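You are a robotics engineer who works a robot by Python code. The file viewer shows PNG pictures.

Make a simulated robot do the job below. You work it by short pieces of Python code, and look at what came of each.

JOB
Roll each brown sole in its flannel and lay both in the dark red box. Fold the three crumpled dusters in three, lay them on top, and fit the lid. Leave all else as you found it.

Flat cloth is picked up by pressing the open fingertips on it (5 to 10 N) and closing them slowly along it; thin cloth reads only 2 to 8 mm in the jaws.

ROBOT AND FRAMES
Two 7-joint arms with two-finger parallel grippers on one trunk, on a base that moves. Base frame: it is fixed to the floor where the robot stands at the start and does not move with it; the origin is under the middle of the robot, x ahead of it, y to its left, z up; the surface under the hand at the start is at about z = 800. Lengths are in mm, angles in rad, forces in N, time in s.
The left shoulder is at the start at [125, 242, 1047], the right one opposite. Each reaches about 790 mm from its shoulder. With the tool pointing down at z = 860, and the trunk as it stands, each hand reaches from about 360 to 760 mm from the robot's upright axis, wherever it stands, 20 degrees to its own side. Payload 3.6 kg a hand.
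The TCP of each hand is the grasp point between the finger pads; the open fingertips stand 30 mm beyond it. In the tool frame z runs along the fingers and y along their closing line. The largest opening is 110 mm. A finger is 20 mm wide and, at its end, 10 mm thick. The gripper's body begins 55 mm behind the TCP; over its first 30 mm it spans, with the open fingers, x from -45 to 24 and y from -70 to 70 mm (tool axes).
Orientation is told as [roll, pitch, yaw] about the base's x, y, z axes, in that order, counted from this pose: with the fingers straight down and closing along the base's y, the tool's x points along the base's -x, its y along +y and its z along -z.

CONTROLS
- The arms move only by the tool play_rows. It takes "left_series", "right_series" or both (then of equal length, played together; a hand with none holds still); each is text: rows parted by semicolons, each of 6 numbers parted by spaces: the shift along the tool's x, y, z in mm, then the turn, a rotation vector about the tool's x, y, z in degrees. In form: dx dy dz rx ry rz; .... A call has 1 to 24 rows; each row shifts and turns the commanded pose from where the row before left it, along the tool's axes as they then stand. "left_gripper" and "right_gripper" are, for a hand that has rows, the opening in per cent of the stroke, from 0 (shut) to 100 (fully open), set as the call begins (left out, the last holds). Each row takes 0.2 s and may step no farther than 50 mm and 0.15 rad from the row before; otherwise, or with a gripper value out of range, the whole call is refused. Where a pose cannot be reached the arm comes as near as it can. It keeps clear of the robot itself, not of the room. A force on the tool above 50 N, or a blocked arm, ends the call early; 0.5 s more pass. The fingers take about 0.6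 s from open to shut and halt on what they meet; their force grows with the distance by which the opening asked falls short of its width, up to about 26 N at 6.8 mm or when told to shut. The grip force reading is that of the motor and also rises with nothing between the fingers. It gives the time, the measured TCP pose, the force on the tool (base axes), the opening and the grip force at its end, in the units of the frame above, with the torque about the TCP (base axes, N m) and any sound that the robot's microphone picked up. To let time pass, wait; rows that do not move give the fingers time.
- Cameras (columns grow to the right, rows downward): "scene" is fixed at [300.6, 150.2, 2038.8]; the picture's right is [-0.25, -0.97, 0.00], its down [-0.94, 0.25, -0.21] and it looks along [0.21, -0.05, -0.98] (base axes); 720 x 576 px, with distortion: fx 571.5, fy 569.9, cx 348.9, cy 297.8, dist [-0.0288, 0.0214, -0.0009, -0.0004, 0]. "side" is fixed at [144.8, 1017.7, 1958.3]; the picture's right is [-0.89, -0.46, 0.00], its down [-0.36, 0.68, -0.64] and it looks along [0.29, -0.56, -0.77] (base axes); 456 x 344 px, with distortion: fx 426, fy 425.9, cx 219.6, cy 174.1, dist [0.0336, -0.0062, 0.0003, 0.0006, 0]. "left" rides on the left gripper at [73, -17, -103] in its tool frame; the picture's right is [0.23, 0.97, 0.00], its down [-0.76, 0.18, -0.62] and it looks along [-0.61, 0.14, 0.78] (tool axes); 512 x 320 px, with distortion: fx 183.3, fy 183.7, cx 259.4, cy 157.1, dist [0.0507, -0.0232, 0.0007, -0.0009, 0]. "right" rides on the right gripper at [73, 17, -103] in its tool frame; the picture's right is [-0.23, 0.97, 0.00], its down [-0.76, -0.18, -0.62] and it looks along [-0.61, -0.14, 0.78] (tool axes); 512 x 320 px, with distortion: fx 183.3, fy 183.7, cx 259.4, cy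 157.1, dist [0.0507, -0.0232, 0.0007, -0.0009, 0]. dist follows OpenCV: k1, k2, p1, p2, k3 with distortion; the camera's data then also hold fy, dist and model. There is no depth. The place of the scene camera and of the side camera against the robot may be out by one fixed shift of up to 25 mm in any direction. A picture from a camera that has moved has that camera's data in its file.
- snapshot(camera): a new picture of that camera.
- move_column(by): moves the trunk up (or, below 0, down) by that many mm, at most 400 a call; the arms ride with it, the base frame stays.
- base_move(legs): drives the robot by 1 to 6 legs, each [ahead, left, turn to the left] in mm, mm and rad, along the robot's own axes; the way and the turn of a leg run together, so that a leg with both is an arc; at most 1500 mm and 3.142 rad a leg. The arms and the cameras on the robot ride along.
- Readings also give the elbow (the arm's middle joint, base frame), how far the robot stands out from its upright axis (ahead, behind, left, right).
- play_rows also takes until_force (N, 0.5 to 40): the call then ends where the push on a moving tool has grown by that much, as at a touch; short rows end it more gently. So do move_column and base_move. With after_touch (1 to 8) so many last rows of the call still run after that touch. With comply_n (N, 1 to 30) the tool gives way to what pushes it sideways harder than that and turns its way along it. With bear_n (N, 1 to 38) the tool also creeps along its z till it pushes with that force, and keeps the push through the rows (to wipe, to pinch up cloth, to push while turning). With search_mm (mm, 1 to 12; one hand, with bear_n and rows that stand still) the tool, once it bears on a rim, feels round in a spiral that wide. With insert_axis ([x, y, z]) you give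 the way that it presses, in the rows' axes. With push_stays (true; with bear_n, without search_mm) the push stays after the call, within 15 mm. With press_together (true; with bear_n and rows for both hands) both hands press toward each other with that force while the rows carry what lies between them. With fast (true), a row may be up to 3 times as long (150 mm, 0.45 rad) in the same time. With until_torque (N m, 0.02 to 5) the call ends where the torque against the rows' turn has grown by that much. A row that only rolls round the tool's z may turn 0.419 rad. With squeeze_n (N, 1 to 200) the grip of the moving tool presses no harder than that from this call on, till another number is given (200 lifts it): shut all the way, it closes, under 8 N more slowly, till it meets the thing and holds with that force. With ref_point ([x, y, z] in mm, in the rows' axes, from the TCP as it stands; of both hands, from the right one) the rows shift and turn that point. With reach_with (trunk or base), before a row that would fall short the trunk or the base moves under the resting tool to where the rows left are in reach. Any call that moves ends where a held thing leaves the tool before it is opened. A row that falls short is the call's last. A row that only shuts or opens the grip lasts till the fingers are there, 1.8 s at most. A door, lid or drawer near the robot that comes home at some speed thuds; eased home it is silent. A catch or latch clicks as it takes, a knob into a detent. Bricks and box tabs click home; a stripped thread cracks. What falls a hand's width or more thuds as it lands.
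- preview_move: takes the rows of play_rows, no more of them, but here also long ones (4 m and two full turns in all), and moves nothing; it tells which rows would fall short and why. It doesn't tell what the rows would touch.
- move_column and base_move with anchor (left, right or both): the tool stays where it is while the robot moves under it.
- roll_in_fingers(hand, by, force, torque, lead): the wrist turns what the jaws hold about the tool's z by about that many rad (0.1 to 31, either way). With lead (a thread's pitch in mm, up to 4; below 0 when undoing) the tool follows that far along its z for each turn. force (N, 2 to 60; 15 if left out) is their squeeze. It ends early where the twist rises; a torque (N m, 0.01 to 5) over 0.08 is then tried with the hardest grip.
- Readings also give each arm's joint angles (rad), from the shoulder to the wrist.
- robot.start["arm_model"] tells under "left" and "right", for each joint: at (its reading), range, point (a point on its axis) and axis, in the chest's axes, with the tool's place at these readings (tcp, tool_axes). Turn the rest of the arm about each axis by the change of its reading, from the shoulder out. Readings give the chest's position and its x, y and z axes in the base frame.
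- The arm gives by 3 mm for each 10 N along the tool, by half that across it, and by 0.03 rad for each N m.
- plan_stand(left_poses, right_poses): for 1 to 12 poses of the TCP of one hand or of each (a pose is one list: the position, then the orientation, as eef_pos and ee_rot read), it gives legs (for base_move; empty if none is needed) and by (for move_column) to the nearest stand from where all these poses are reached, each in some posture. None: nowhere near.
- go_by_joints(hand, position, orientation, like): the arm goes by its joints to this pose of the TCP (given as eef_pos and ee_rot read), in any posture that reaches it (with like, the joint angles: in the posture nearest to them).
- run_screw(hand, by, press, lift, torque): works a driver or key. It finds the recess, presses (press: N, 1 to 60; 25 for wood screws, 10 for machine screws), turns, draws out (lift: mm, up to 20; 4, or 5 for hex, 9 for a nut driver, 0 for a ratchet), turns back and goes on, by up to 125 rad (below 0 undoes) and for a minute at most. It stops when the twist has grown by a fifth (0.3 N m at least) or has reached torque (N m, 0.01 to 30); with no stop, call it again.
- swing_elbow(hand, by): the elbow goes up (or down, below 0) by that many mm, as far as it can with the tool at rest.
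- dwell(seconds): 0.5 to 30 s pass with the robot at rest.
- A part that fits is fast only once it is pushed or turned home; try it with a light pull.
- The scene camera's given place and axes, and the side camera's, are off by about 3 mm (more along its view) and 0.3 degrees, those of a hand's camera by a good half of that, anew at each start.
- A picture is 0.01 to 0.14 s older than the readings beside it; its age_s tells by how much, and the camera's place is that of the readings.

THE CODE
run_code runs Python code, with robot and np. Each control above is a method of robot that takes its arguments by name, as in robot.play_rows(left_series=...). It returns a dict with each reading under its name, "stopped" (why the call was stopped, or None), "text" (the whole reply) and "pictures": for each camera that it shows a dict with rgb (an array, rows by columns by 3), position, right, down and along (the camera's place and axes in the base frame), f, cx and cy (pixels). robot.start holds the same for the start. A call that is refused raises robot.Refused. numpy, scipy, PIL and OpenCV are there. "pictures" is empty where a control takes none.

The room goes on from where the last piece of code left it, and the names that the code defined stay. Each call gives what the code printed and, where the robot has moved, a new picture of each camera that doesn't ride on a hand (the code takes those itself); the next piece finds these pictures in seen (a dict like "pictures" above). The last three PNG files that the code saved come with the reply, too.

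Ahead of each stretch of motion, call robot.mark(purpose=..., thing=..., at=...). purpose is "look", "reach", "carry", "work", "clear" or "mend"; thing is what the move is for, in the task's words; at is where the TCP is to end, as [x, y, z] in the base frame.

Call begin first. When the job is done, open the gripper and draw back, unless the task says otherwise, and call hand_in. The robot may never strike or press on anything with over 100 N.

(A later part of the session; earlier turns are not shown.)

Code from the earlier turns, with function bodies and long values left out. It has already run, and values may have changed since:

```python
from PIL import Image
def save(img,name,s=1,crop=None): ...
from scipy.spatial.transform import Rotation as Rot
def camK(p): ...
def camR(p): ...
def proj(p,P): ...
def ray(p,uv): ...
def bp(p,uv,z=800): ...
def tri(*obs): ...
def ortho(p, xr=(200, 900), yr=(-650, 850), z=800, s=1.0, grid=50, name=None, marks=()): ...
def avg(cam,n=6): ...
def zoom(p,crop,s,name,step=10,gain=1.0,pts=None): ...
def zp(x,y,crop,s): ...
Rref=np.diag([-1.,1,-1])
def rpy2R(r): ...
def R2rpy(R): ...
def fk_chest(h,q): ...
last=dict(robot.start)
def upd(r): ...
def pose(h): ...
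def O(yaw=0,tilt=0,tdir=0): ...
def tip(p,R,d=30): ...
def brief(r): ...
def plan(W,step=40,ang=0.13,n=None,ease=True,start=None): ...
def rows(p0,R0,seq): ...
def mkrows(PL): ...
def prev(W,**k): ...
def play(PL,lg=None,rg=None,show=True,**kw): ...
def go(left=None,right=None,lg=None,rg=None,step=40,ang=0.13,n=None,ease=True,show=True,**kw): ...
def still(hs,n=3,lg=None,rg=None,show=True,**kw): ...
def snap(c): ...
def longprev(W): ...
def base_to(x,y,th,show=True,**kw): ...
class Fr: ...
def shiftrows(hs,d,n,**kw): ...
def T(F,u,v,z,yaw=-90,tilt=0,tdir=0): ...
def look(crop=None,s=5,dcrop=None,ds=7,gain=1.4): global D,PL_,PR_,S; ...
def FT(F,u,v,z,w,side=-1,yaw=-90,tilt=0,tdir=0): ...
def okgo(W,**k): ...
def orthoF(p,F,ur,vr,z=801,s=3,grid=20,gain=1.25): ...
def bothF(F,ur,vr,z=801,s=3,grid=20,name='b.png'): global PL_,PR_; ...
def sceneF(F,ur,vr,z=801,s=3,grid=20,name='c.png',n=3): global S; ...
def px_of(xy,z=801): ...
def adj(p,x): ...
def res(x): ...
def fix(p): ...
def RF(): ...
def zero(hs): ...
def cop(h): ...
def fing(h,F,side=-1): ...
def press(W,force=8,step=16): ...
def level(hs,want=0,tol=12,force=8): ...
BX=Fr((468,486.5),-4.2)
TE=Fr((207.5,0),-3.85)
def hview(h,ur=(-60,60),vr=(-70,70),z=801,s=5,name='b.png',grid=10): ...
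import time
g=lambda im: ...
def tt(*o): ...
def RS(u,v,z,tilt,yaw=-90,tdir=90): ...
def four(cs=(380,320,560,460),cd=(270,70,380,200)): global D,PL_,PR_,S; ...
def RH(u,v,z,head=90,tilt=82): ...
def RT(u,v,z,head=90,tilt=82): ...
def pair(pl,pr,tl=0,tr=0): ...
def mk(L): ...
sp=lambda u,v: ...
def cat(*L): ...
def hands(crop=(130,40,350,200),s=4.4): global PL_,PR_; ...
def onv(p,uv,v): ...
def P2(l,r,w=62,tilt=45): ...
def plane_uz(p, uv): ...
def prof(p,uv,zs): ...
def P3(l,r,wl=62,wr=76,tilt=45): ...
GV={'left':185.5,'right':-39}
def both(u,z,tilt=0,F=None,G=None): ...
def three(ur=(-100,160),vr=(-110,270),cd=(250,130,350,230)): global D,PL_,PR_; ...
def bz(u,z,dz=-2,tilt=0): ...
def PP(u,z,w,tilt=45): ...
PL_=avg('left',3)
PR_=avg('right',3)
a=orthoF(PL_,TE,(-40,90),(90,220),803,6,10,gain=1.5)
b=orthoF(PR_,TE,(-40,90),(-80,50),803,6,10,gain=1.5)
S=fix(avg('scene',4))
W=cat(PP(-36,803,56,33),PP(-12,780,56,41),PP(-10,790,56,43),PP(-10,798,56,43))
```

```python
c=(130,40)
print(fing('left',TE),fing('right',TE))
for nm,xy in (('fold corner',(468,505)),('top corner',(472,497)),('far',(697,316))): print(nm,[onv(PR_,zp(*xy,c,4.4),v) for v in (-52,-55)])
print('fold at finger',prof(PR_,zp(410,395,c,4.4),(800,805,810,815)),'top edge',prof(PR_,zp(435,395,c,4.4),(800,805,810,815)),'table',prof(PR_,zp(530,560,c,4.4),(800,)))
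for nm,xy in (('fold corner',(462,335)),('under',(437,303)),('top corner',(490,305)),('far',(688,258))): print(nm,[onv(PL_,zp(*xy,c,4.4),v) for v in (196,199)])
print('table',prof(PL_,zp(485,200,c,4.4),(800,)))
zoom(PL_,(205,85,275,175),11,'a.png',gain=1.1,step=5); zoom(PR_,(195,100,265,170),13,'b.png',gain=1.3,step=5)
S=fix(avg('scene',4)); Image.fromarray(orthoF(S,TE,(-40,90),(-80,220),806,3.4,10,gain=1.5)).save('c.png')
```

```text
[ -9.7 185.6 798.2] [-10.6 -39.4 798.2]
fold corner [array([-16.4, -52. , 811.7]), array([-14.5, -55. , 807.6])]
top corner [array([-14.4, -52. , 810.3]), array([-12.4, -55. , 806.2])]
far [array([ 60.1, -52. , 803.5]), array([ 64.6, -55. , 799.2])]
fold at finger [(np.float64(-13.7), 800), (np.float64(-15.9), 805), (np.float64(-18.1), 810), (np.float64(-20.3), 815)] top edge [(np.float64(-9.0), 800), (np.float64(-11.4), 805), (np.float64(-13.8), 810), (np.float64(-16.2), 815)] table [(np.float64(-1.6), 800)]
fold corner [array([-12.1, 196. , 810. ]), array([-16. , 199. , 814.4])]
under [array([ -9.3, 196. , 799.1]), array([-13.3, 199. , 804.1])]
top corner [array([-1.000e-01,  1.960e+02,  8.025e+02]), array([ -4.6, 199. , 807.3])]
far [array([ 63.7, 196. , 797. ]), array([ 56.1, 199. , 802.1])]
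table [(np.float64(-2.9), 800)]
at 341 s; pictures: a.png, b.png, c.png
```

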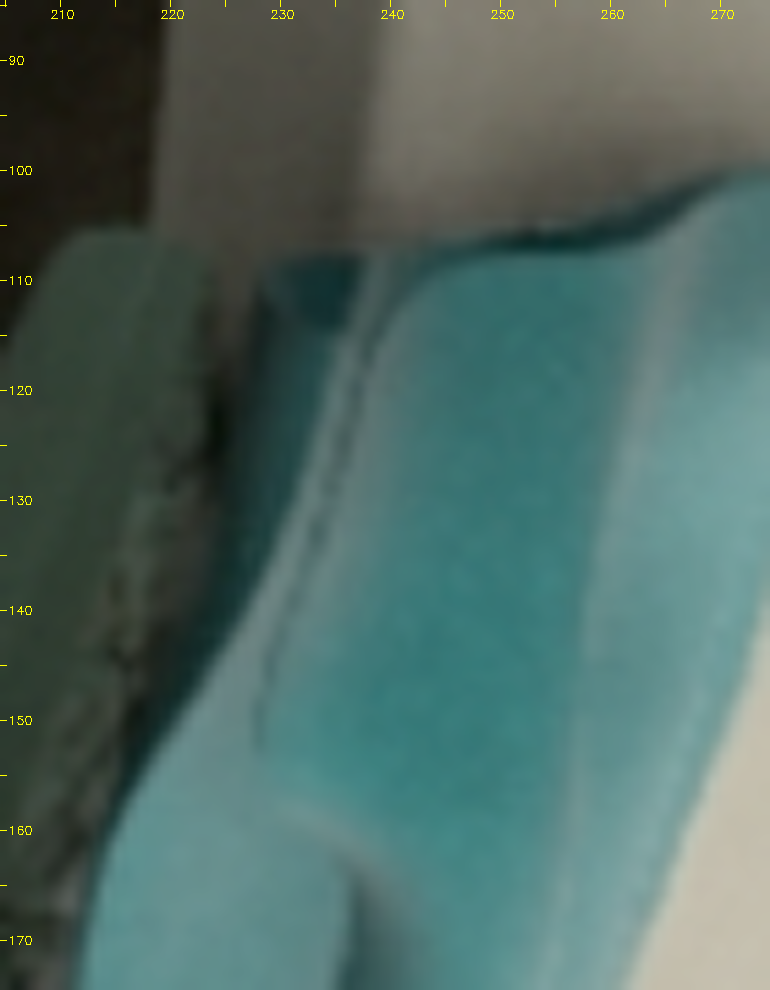

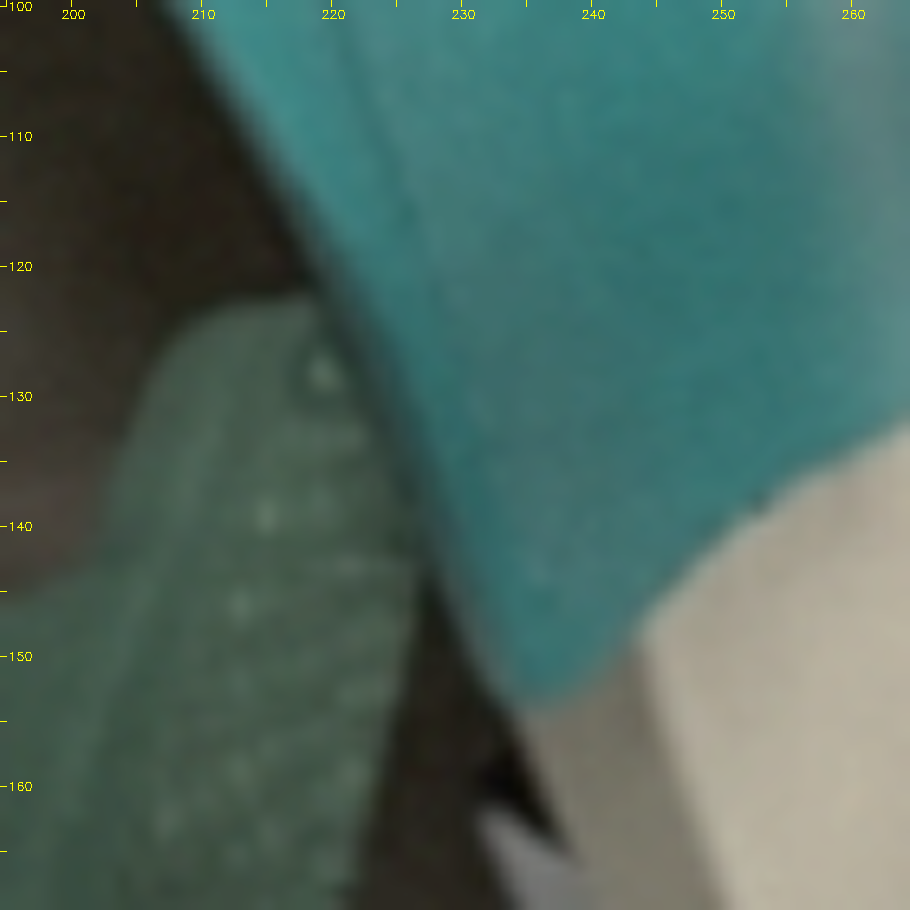

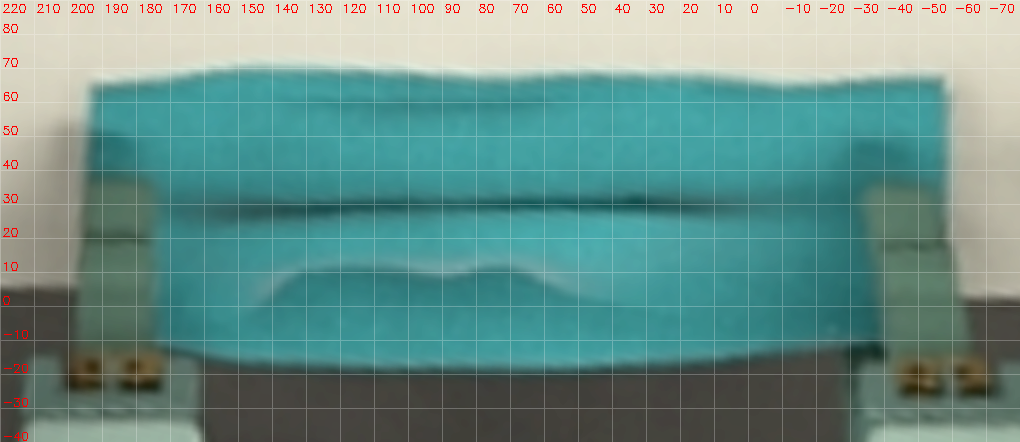

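```python
fin=both(1.5,807.5,43)
play({h:[fin[h]]*4 for h in fin},lg=0,rg=0)
hands()
```

```text
t=341.9 stopped=None
 l p=[200.7, 186.6, 830.6] rpy=[43.5, -0.3, -94.2] F=[0.8, 0.1, 3.9] w=2.5 g=25.7 q=[2.14, 0.39, -2.17, 2.41, 1.23, -1.75, 1.19]
 r p=[185.9, -37.6, 829.2] rpy=[43.1, 0.2, -93.9] F=[0.1, 1.9, 1.6] w=2.2 g=25.9 q=[2.5, 0.15, -2.54, 2.45, -2.86, 1.32, 0.65]
at 342 s; pictures: scene, side, a.png, b.png
```

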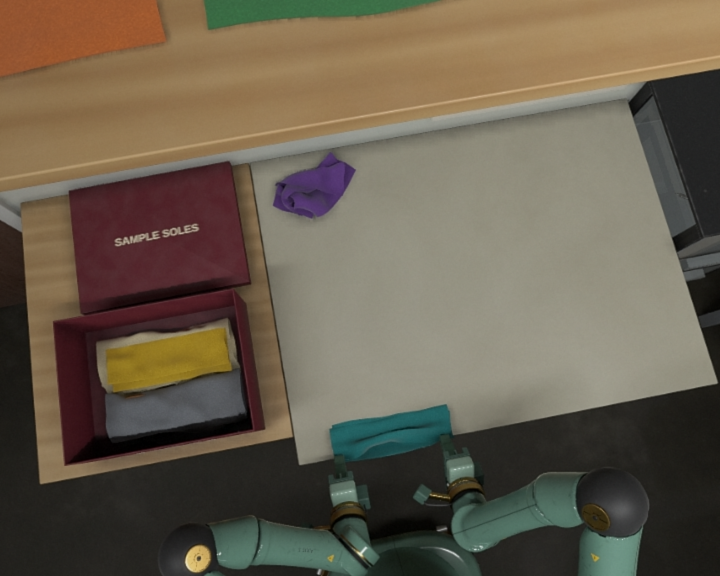

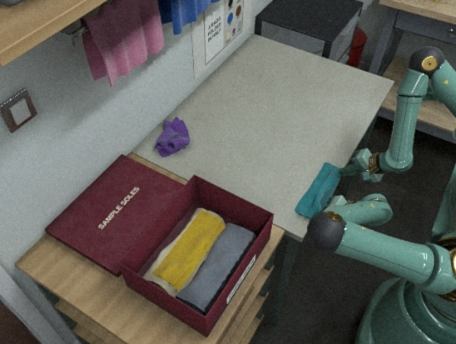

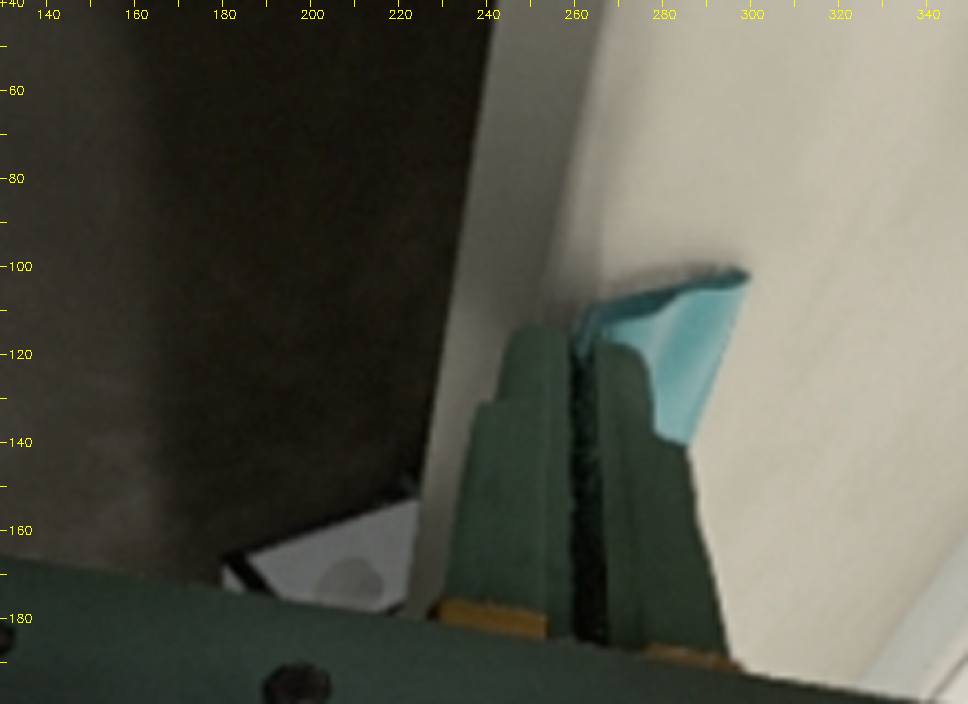

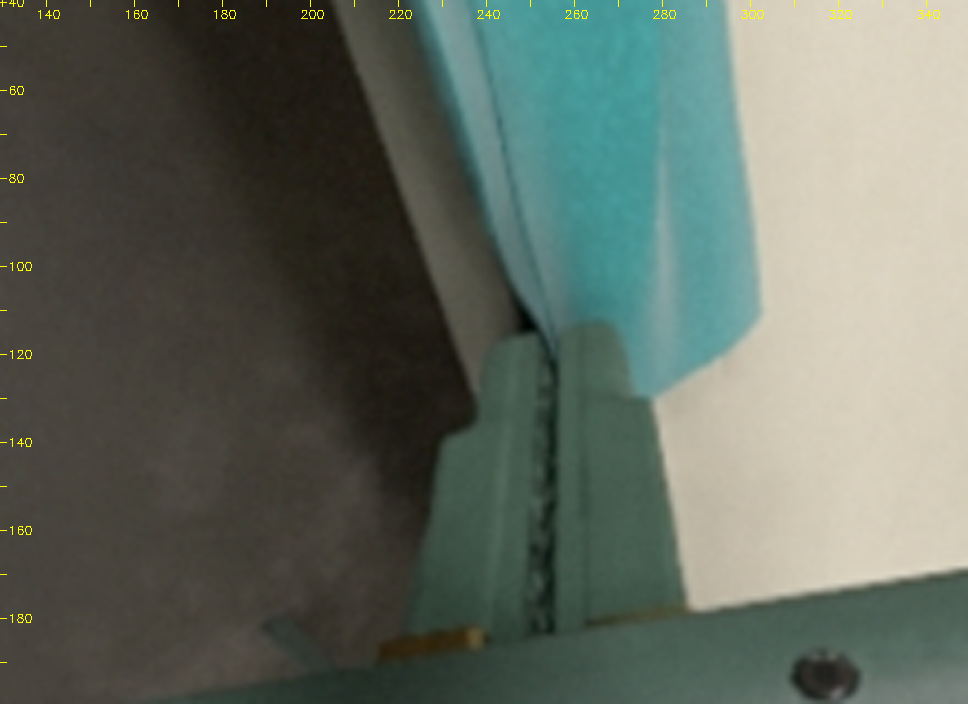

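```python
GV={'left':187,'right':-40.5}
robot.mark(purpose='carry',thing='folded teal duster to the box',at=[float(v) for v in BX(-30,110,885)])
okgo(cat(both(9,830,39),both(28,866,26)),step=16,ang=0.1)
hands((130,10,350,170))
S=fix(avg('scene',3)); zoom(S,(310,385,480,485),6,'c.png',gain=1.5)
```

```text
6 rows: every row is in reach
t=344.3 stopped=None
 l p=[235.8, 185.6, 890.9] rpy=[25.8, 0.0, -93.8] F=[0.5, -0.6, 0.1] w=2.5 g=25.7 q=[2.3, 0.51, -1.98, 2.18, 1.74, -1.48, 0.57]
 r p=[219.7, -40.9, 893.1] rpy=[26.2, -0.3, -93.9] F=[0.3, 1.8, 1.2] w=2.2 g=25.3 q=[2.52, 0.5, -2.22, 2.22, -2.12, 1.21, -0.18]
at 344 s; pictures: scene, side, a.png, b.png, c.png
```

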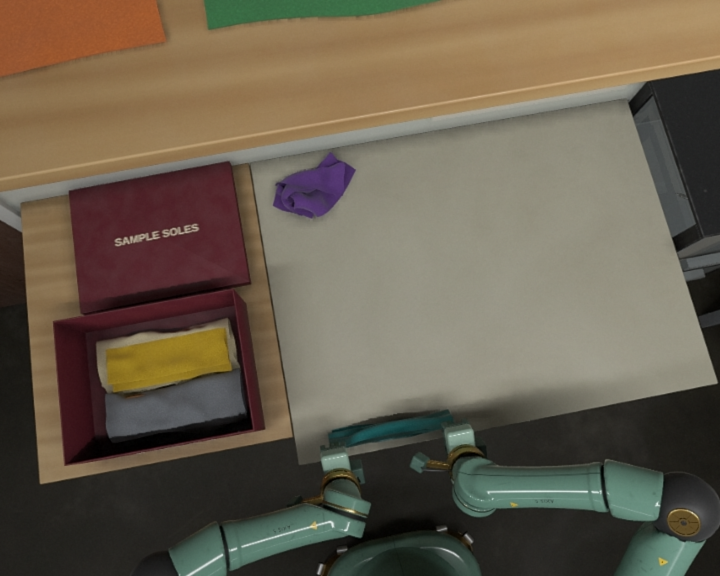

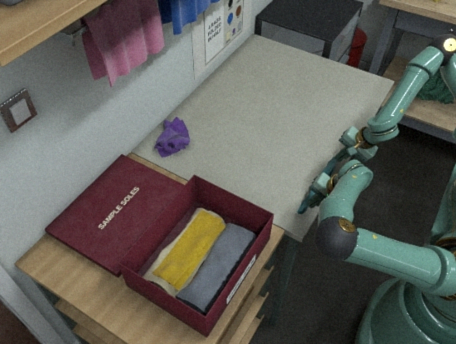

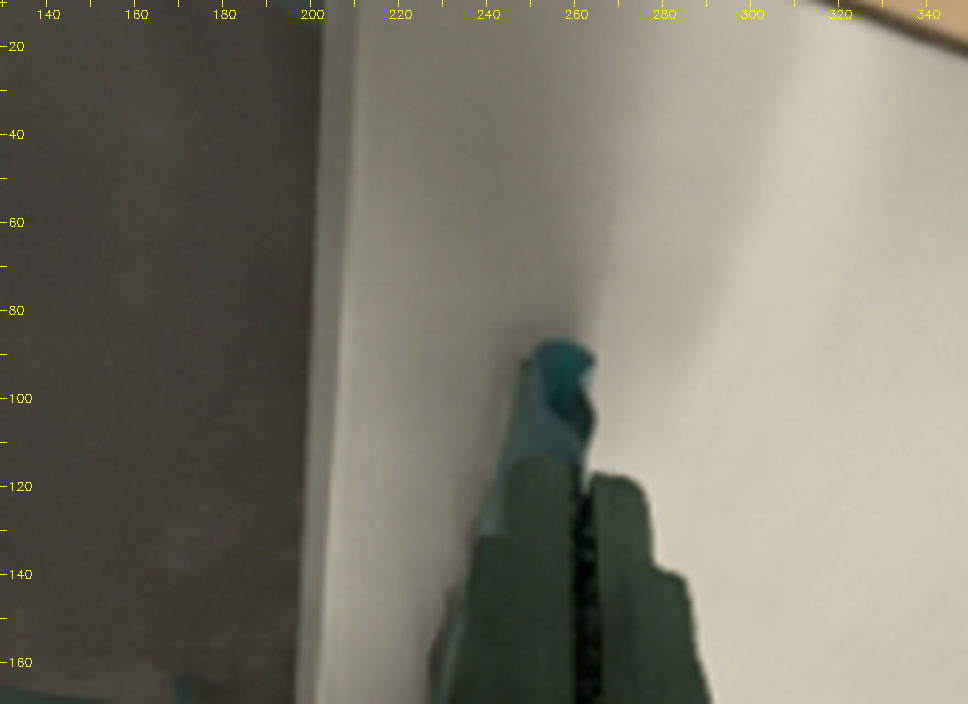

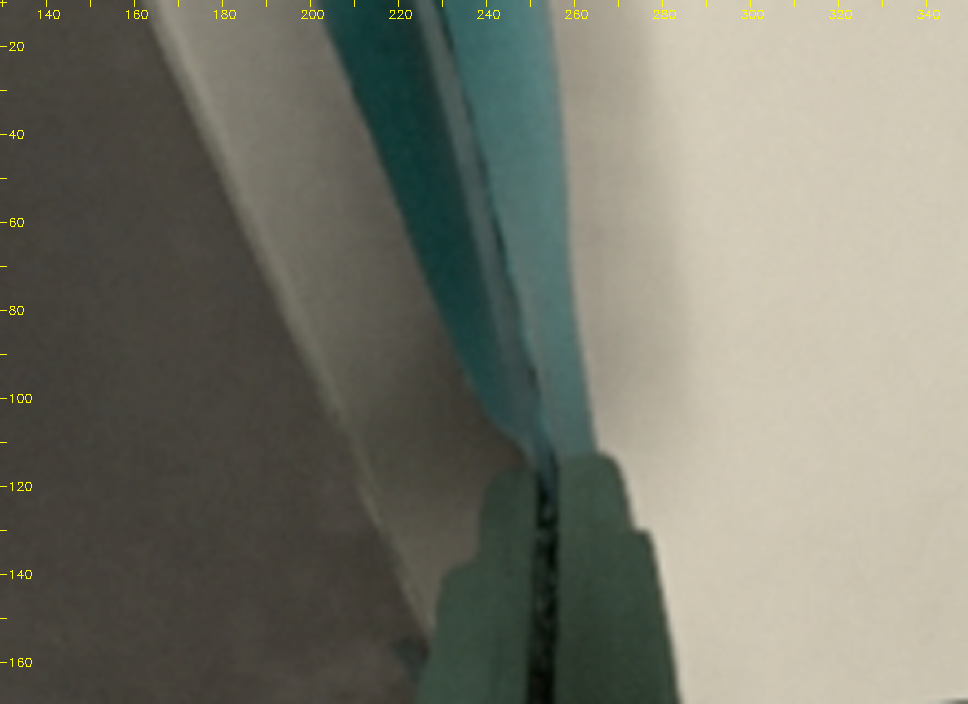

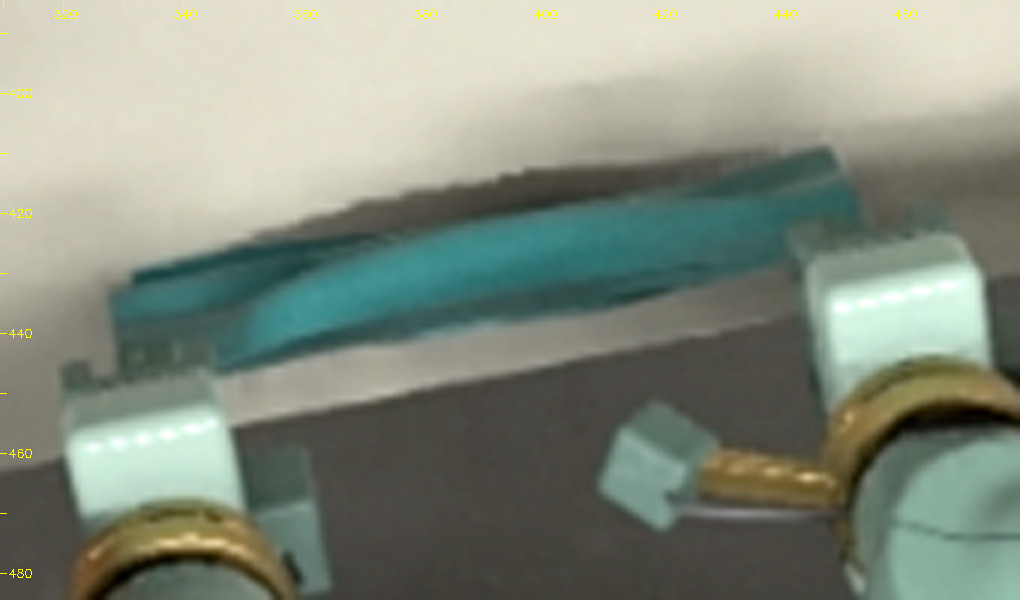

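```python
okgo(cat(both(45,935,14),both(50,1035,6)),step=35)
b=BX(-545,-50,0)
base_to(b[0],b[1],np.radians(BX.deg))
print([BX.inv(pose(h)[0]) for h in ('left','right')],last['left_elbow'],last['right_elbow'])
time.sleep(1.5)
hands((130,0,350,160))
S=fix(avg('scene',3)); zoom(S,(40,280,280,480),4.2,'c.png',gain=1.5)
```

```text
7 rows: every row is in reach
t=346.3 stopped=None
 l p=[266.7, 183.1, 1064.9] rpy=[5.8, 0.2, -93.7] F=[0.6, -0.2, -0.1] w=2.5 g=25.6 q=[2.54, 0.41, -1.85, 1.57, 2.7, -1.89, 0.12]
 r p=[251.3, -43.3, 1065.1] rpy=[6.0, 0.1, -93.9] F=[0.1, 0.9, 0.5] w=2.2 g=25.9 q=[2.68, 0.45, -2.04, 1.61, -1.48, 1.74, -1.13]
t=349.8 stopped=None
 l p=[460.5, 533.8, 1064.8] rpy=[5.9, 0.3, -93.2] F=[-0.1, -0.4, 0.1] w=2.5 g=25.8 q=[2.54, 0.41, -1.85, 1.57, 2.7, -1.89, 0.12]
 r p=[446.9, 307.1, 1064.8] rpy=[6.1, 0.2, -93.5] F=[0.2, 0.8, 0.3] w=2.2 g=25.5 q=[2.68, 0.45, -2.04, 1.62, -1.48, 1.74, -1.13]
 base [-79.8, 469.0, -0.063]
[array([ -10.9,   46.6, 1064.8]), array([  -7.9, -180.5, 1064.8])] [299.8, 785.9, 1229.0] [231.0, 95.0, 1253.1]
at 351 s; pictures: scene, side, a.png, b.png, c.png
```

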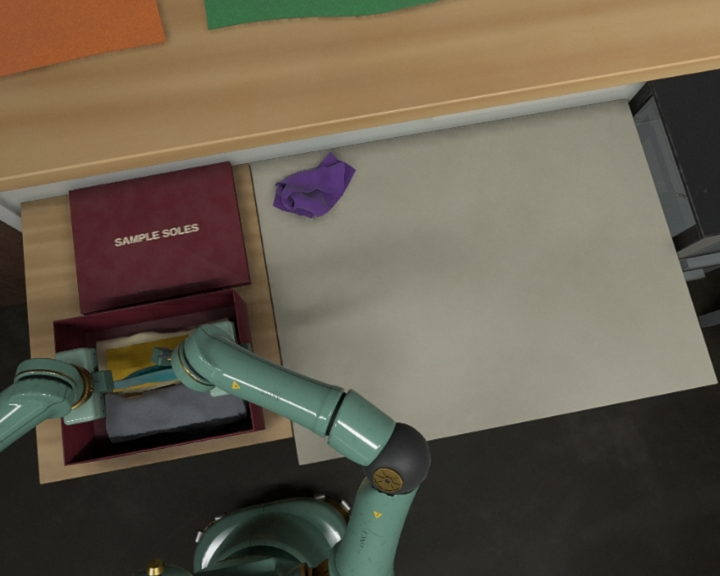

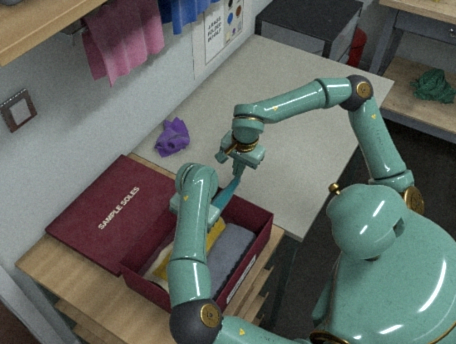

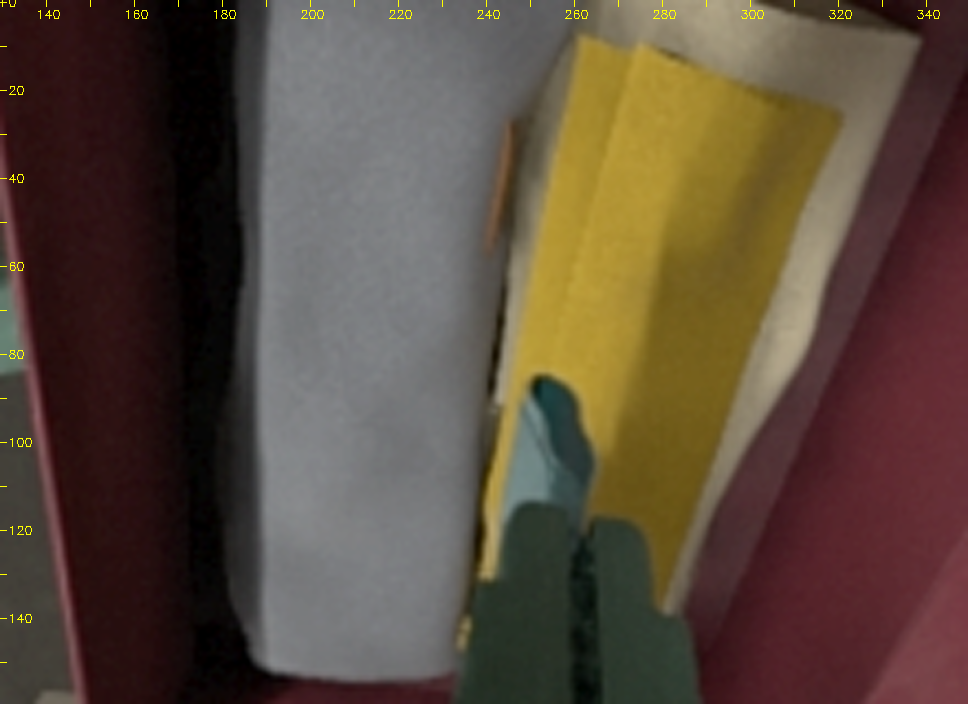

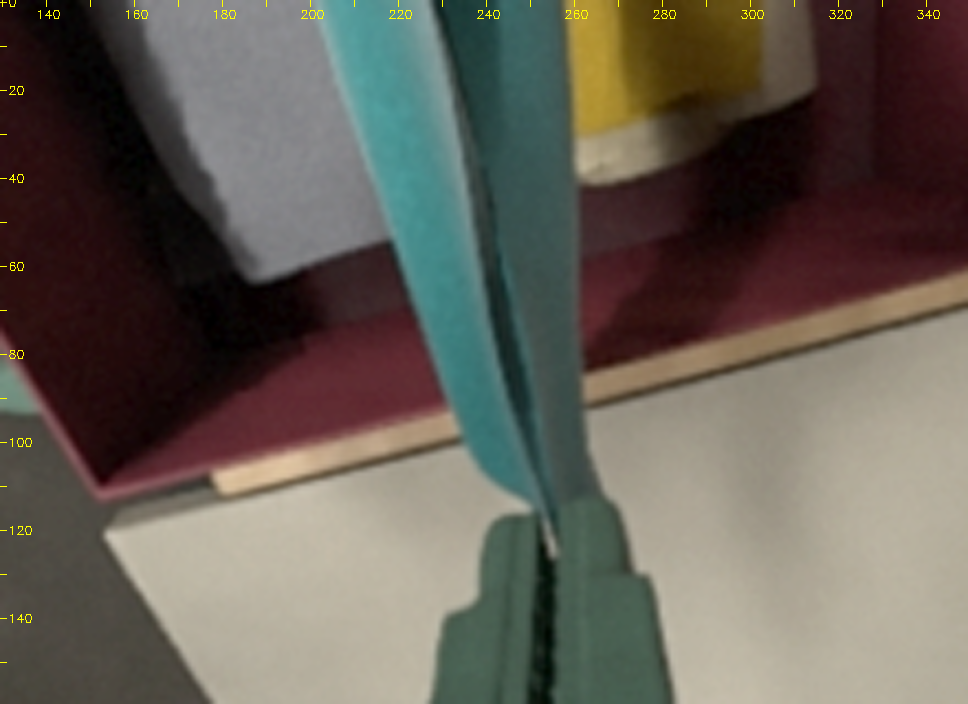

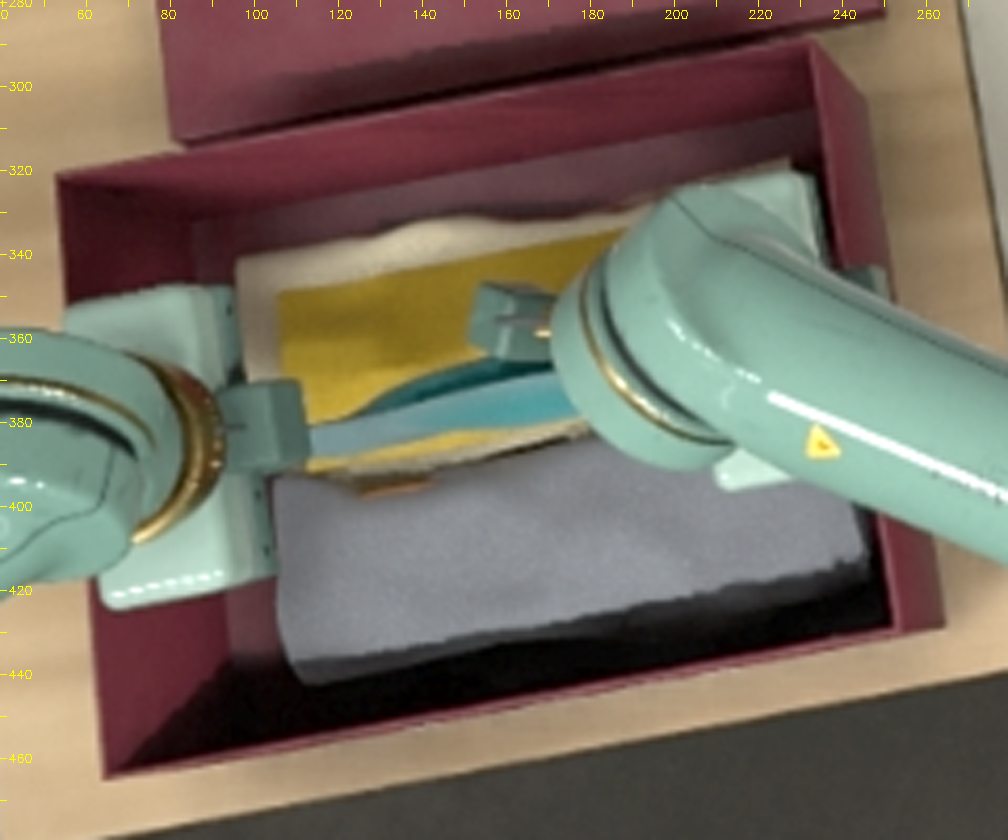

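```python
GB={'left':110,'right':-117.5}
W=cat(both(12,990,10,BX,GB),both(22,935,14,BX,GB),both(8,912,14,BX,GB),both(-18,888,10,BX,GB),both(-42,870,4,BX,GB),both(-62,861,0,BX,GB))
okgo(W,step=22)
print(last['left_elbow'],last['right_elbow'])
hands((130,20,390,200),3.8)
S=fix(avg('scene',3)); zoom(S,(40,280,280,480),4.2,'c.png',gain=1.5)
```

```text
13 rows: every row is in reach
t=354.0 stopped=None
 l p=[414.8, 601.2, 890.5] rpy=[-0.1, -0.1, -94.1] F=[0.6, -0.7, 0.2] w=2.5 g=25.8 q=[2.26, 0.7, -1.93, 2.01, 2.28, -1.62, 0.14]
 r p=[397.7, 374.4, 891.1] rpy=[0.0, 0.1, -94.1] F=[0.6, 1.6, 0.6] w=2.2 g=26.0 q=[2.37, 0.34, -2.04, 1.88, -1.58, 1.39, -0.61]
[310.0, 865.8, 1136.1] [294.9, 121.9, 1181.1]
at 354 s; pictures: scene, side, a.png, b.png, c.png
```

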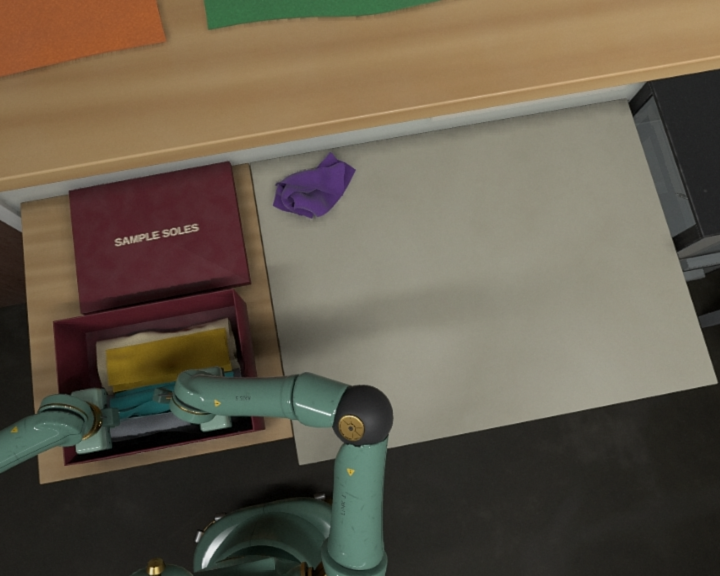

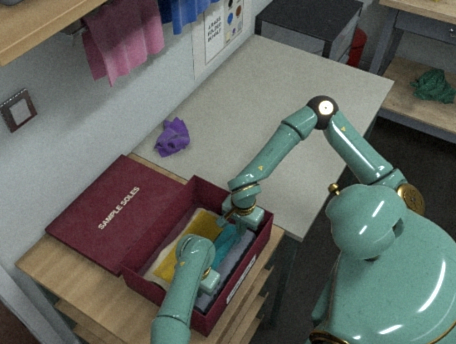

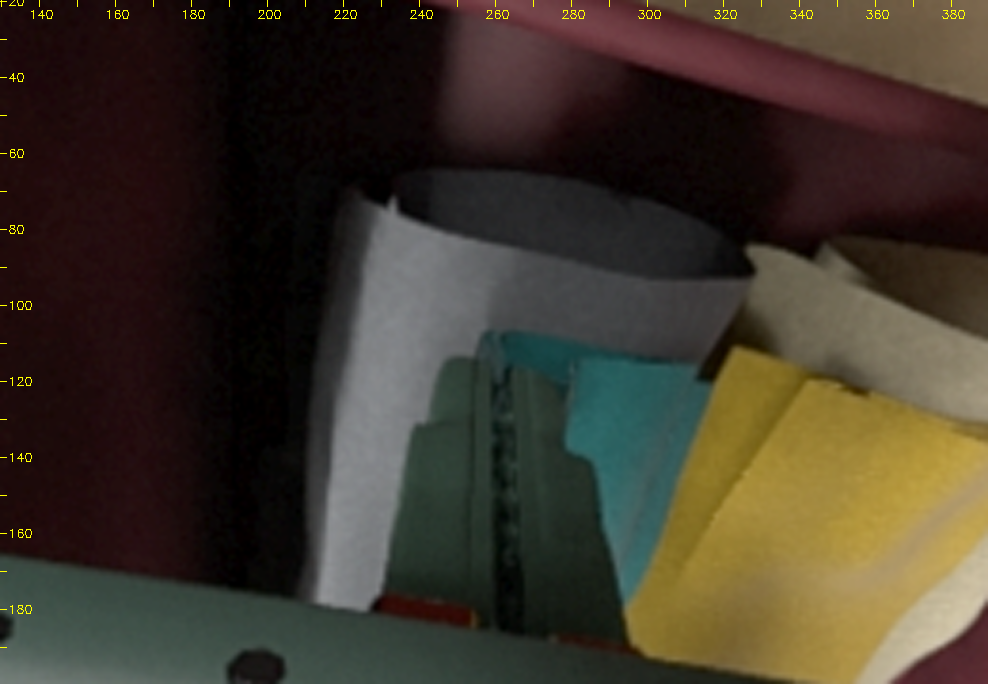

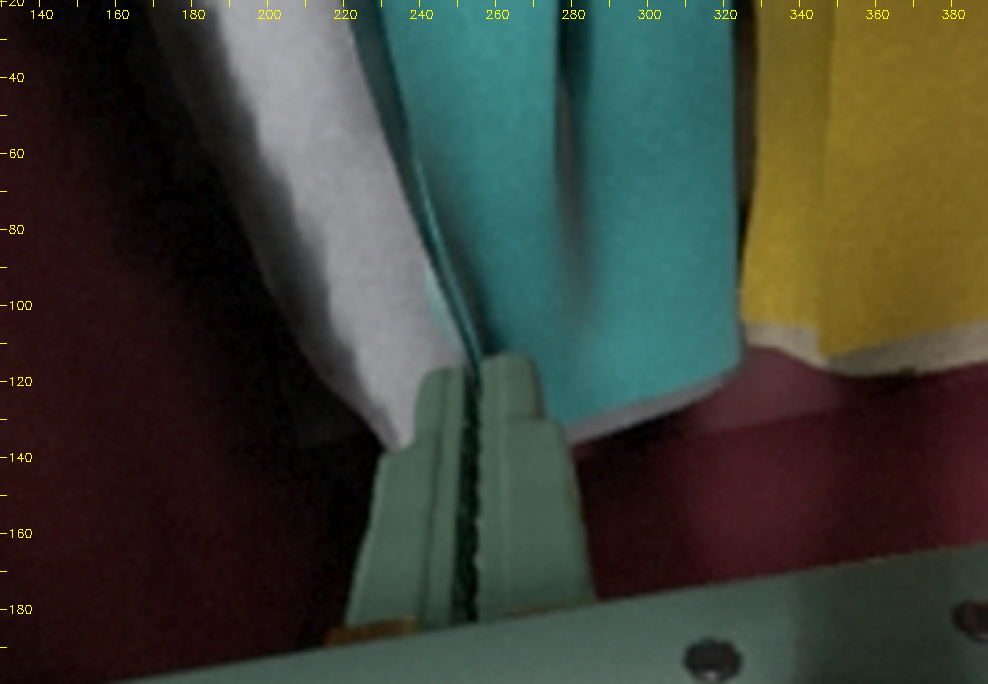

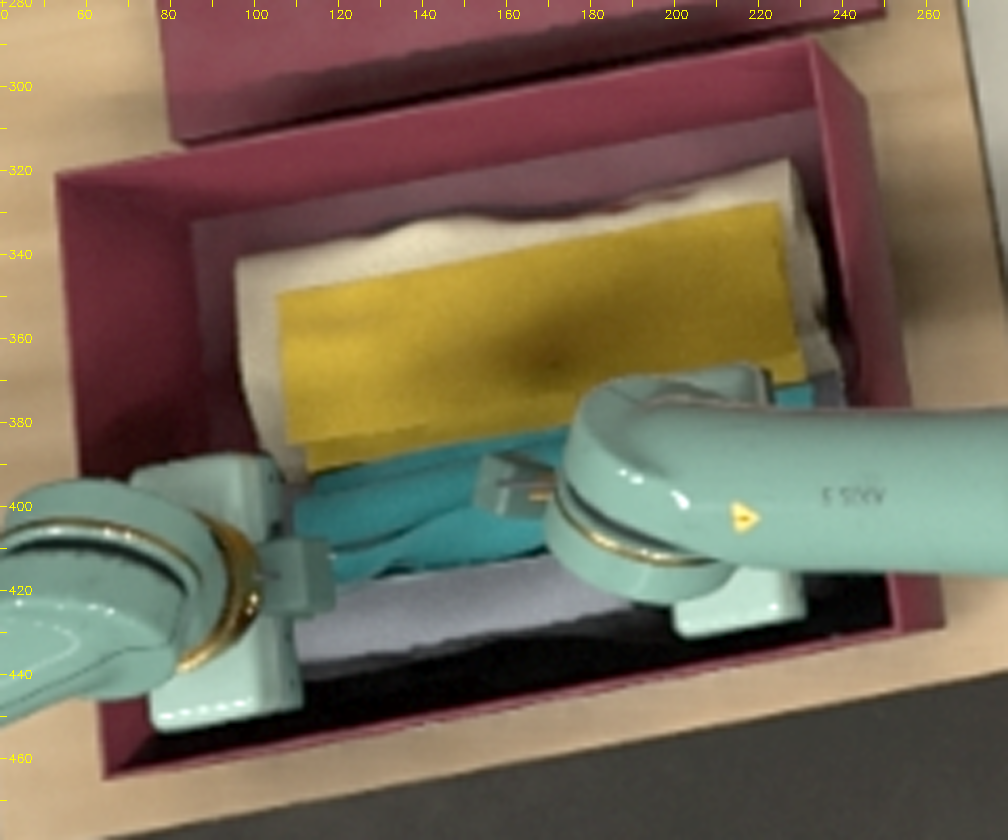

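```python
robot.mark(purpose='clear',thing='let go of teal duster in the box',at=[float(v) for v in BX(-40,110,1020)])
go(**cat(both(-68,859,0,BX,GB)),n=2,show=False)
go(**cat(both(-78,860,0,BX,GB),both(-89,862,0,BX,GB)),lg=22,rg=22,n=3,ease=False)
okgo(cat(both(-86,895,0,BX,GB),both(-60,985,0,BX,GB)),step=35)
PL_=avg('left',3); PR_=avg('right',3)
Image.fromarray(orthoF(PL_,BX,(-120,110),(-160,160),842,3,20,gain=1.5)).save('a.png')
zoom(PR_,(130,0,390,180),3.8,'b.png',gain=1.3)
```

```text
t=356.2 stopped=None
 l p=[387.2, 602.7, 891.6] rpy=[0.1, 0.3, -94.6] F=[0.4, -0.2, -0.1] w=22.5 g=0.0 q=[2.29, 0.72, -1.94, 2.12, 2.27, -1.61, 0.21]
 r p=[370.5, 375.7, 891.5] rpy=[0.0, -0.2, -94.2] F=[0.0, 0.4, 0.7] w=22.2 g=0.1 q=[2.39, 0.36, -2.03, 1.98, -1.59, 1.38, -0.52]
5 rows: every row is in reach
t=357.7 stopped=None
 l p=[416.7, 600.8, 1015.0] rpy=[0.0, -0.2, -94.0] F=[0.3, -0.1, -0.3] w=22.5 g=0.0 q=[2.52, 0.66, -1.88, 1.87, 2.68, -1.86, 0.13]
 r p=[399.2, 373.6, 1015.0] rpy=[0.1, 0.2, -94.2] F=[-0.4, 0.6, 0.6] w=22.2 g=0.0 q=[2.57, 0.36, -1.94, 1.75, -1.44, 1.68, -0.86]
at 358 s; pictures: scene, side, a.png, b.png
```

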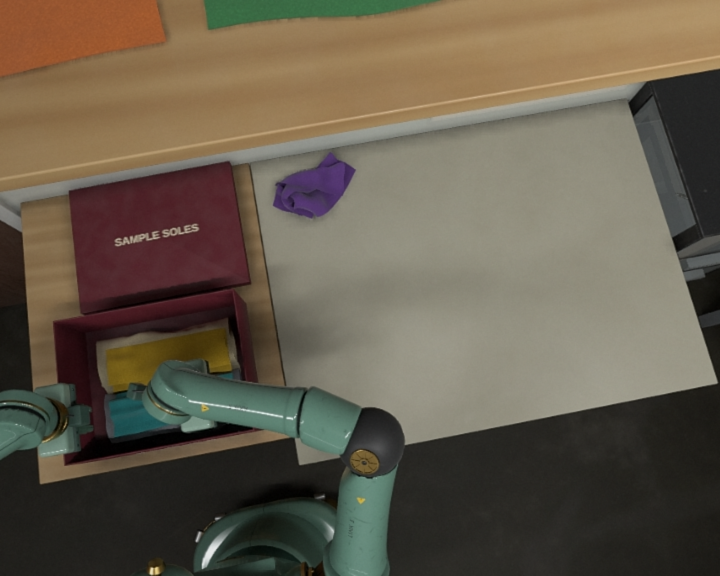

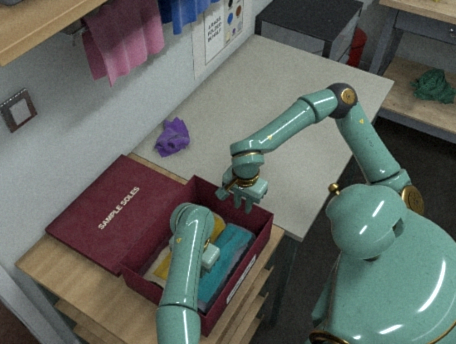

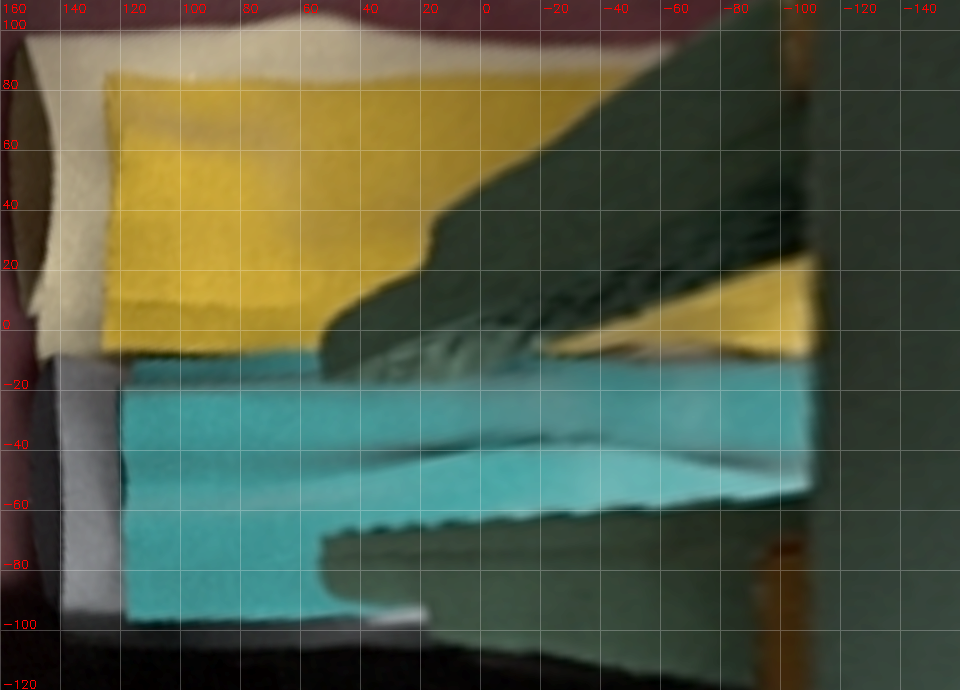

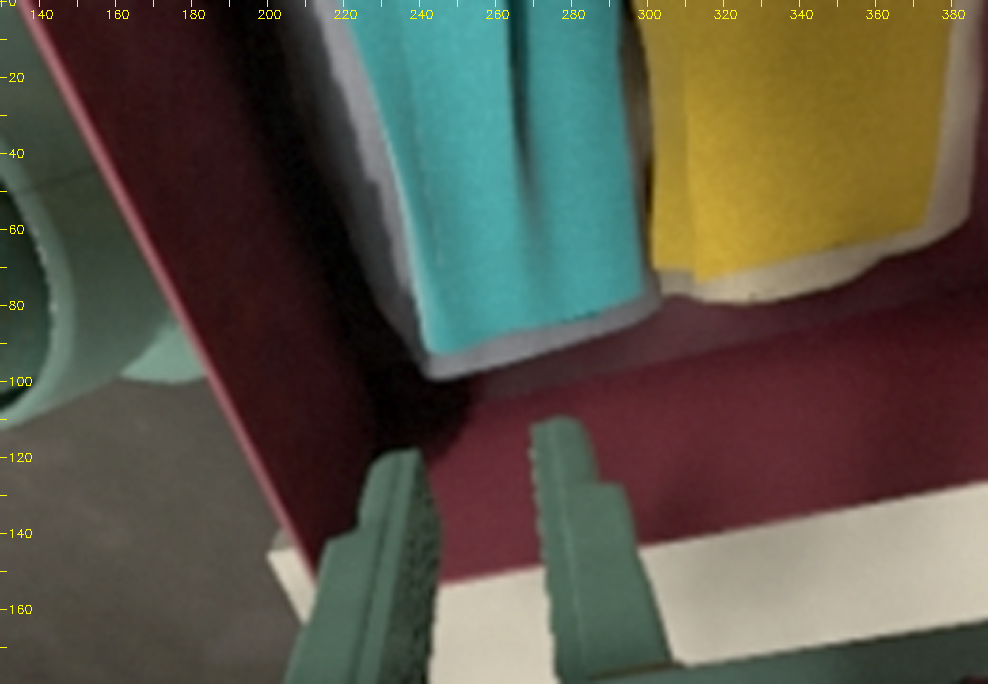

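```python
S=fix(avg('scene',6)); Image.fromarray(orthoF(S,TE,(510,710),(0,250),803,4,20,gain=1.6)).save('a.png')
D=fix(avg('side',6)); zoom(D,(140,105,205,168),14,'b.png',gain=1.6,step=5)
def rpy(R): 
    return [float(v) for v in Rot.from_matrix(R@Rref.T).as_euler('xyz')]
for h,(u,v),yaw in (('left',(585,200),-16),('left',(585,200),164),('right',(620,48),0),('left',(620,48),0),('left',(620,48),180)):
    for tl in (0,15,25):
        p,R=T(TE,u,v,801,yaw=yaw,tilt=tl,tdir=(yaw if abs(yaw)<90 else yaw-180))
        try:
            r=robot.plan_stand(**{h+'_poses':[[float(x) for x in p]+rpy(R)]})
            print(h,(u,v),yaw,tl,r['text'][:200].replace('\n',' '))
        except Exception as e: print(h,yaw,tl,'ERR',str(e)[:150])
```

```text
left (585, 200) -16 0 legs: [[225.0, -525.0, 0.0], [0.0, 0.0, -0.524]] by: 100.0
left (585, 200) -16 15 legs: [[75.0, -75.0, 0.0], [0.0, 0.0, -1.047]] by: -100.0
left (585, 200) -16 25 legs: [[75.0, -75.0, 0.0], [0.0, 0.0, -1.047]] by: -100.0
left (585, 200) 164 0 legs: [[225.0, -525.0, 0.0], [0.0, 0.0, -0.524]] by: 100.0
left (585, 200) 164 15 legs: [[75.0, -75.0, 0.0], [0.0, 0.0, -1.047]] by: -100.0
left (585, 200) 164 25 legs: [[75.0, -75.0, 0.0], [0.0, 0.0, -1.047]] by: -100.0
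right (620, 48) 0 0 legs: [[225.0, -525.0, 0.0], [0.0, 0.0, 1.571]] by: 100.0
right (620, 48) 0 15 legs: [[150.0, -450.0, 0.0], [0.0, 0.0, 1.047]] by: 100.0
right (620, 48) 0 25 legs: [[75.0, -375.0, 0.0], [0.0, 0.0, 1.047]] by: -100.0
left (620, 48) 0 0 legs: [[225.0, -525.0, 0.0], [0.0, 0.0, -0.524]] by: 100.0
left (620, 48) 0 15 legs: [[225.0, -525.0, 0.0], [0.0, 0.0, -0.524]] by: 100.0
left (620, 48) 0 25 legs: [[75.0, -300.0, 0.0], [0.0, 0.0, -1.047]] by: -100.0
left (620, 48) 180 0 legs: [[225.0, -525.0, 0.0], [0.0, 0.0, -0.524]] by: 100.0
left (620, 48) 180 15 legs: [[225.0, -525.0, 0.0], [0.0, 0.0, -0.524]] by: 100.0
left (620, 48) 180 25 legs: [[75.0, -300.0, 0.0], [0.0, 0.0, -1.047]] by: -100.0
at 358 s; pictures: scene, side, a.png, b.png
```

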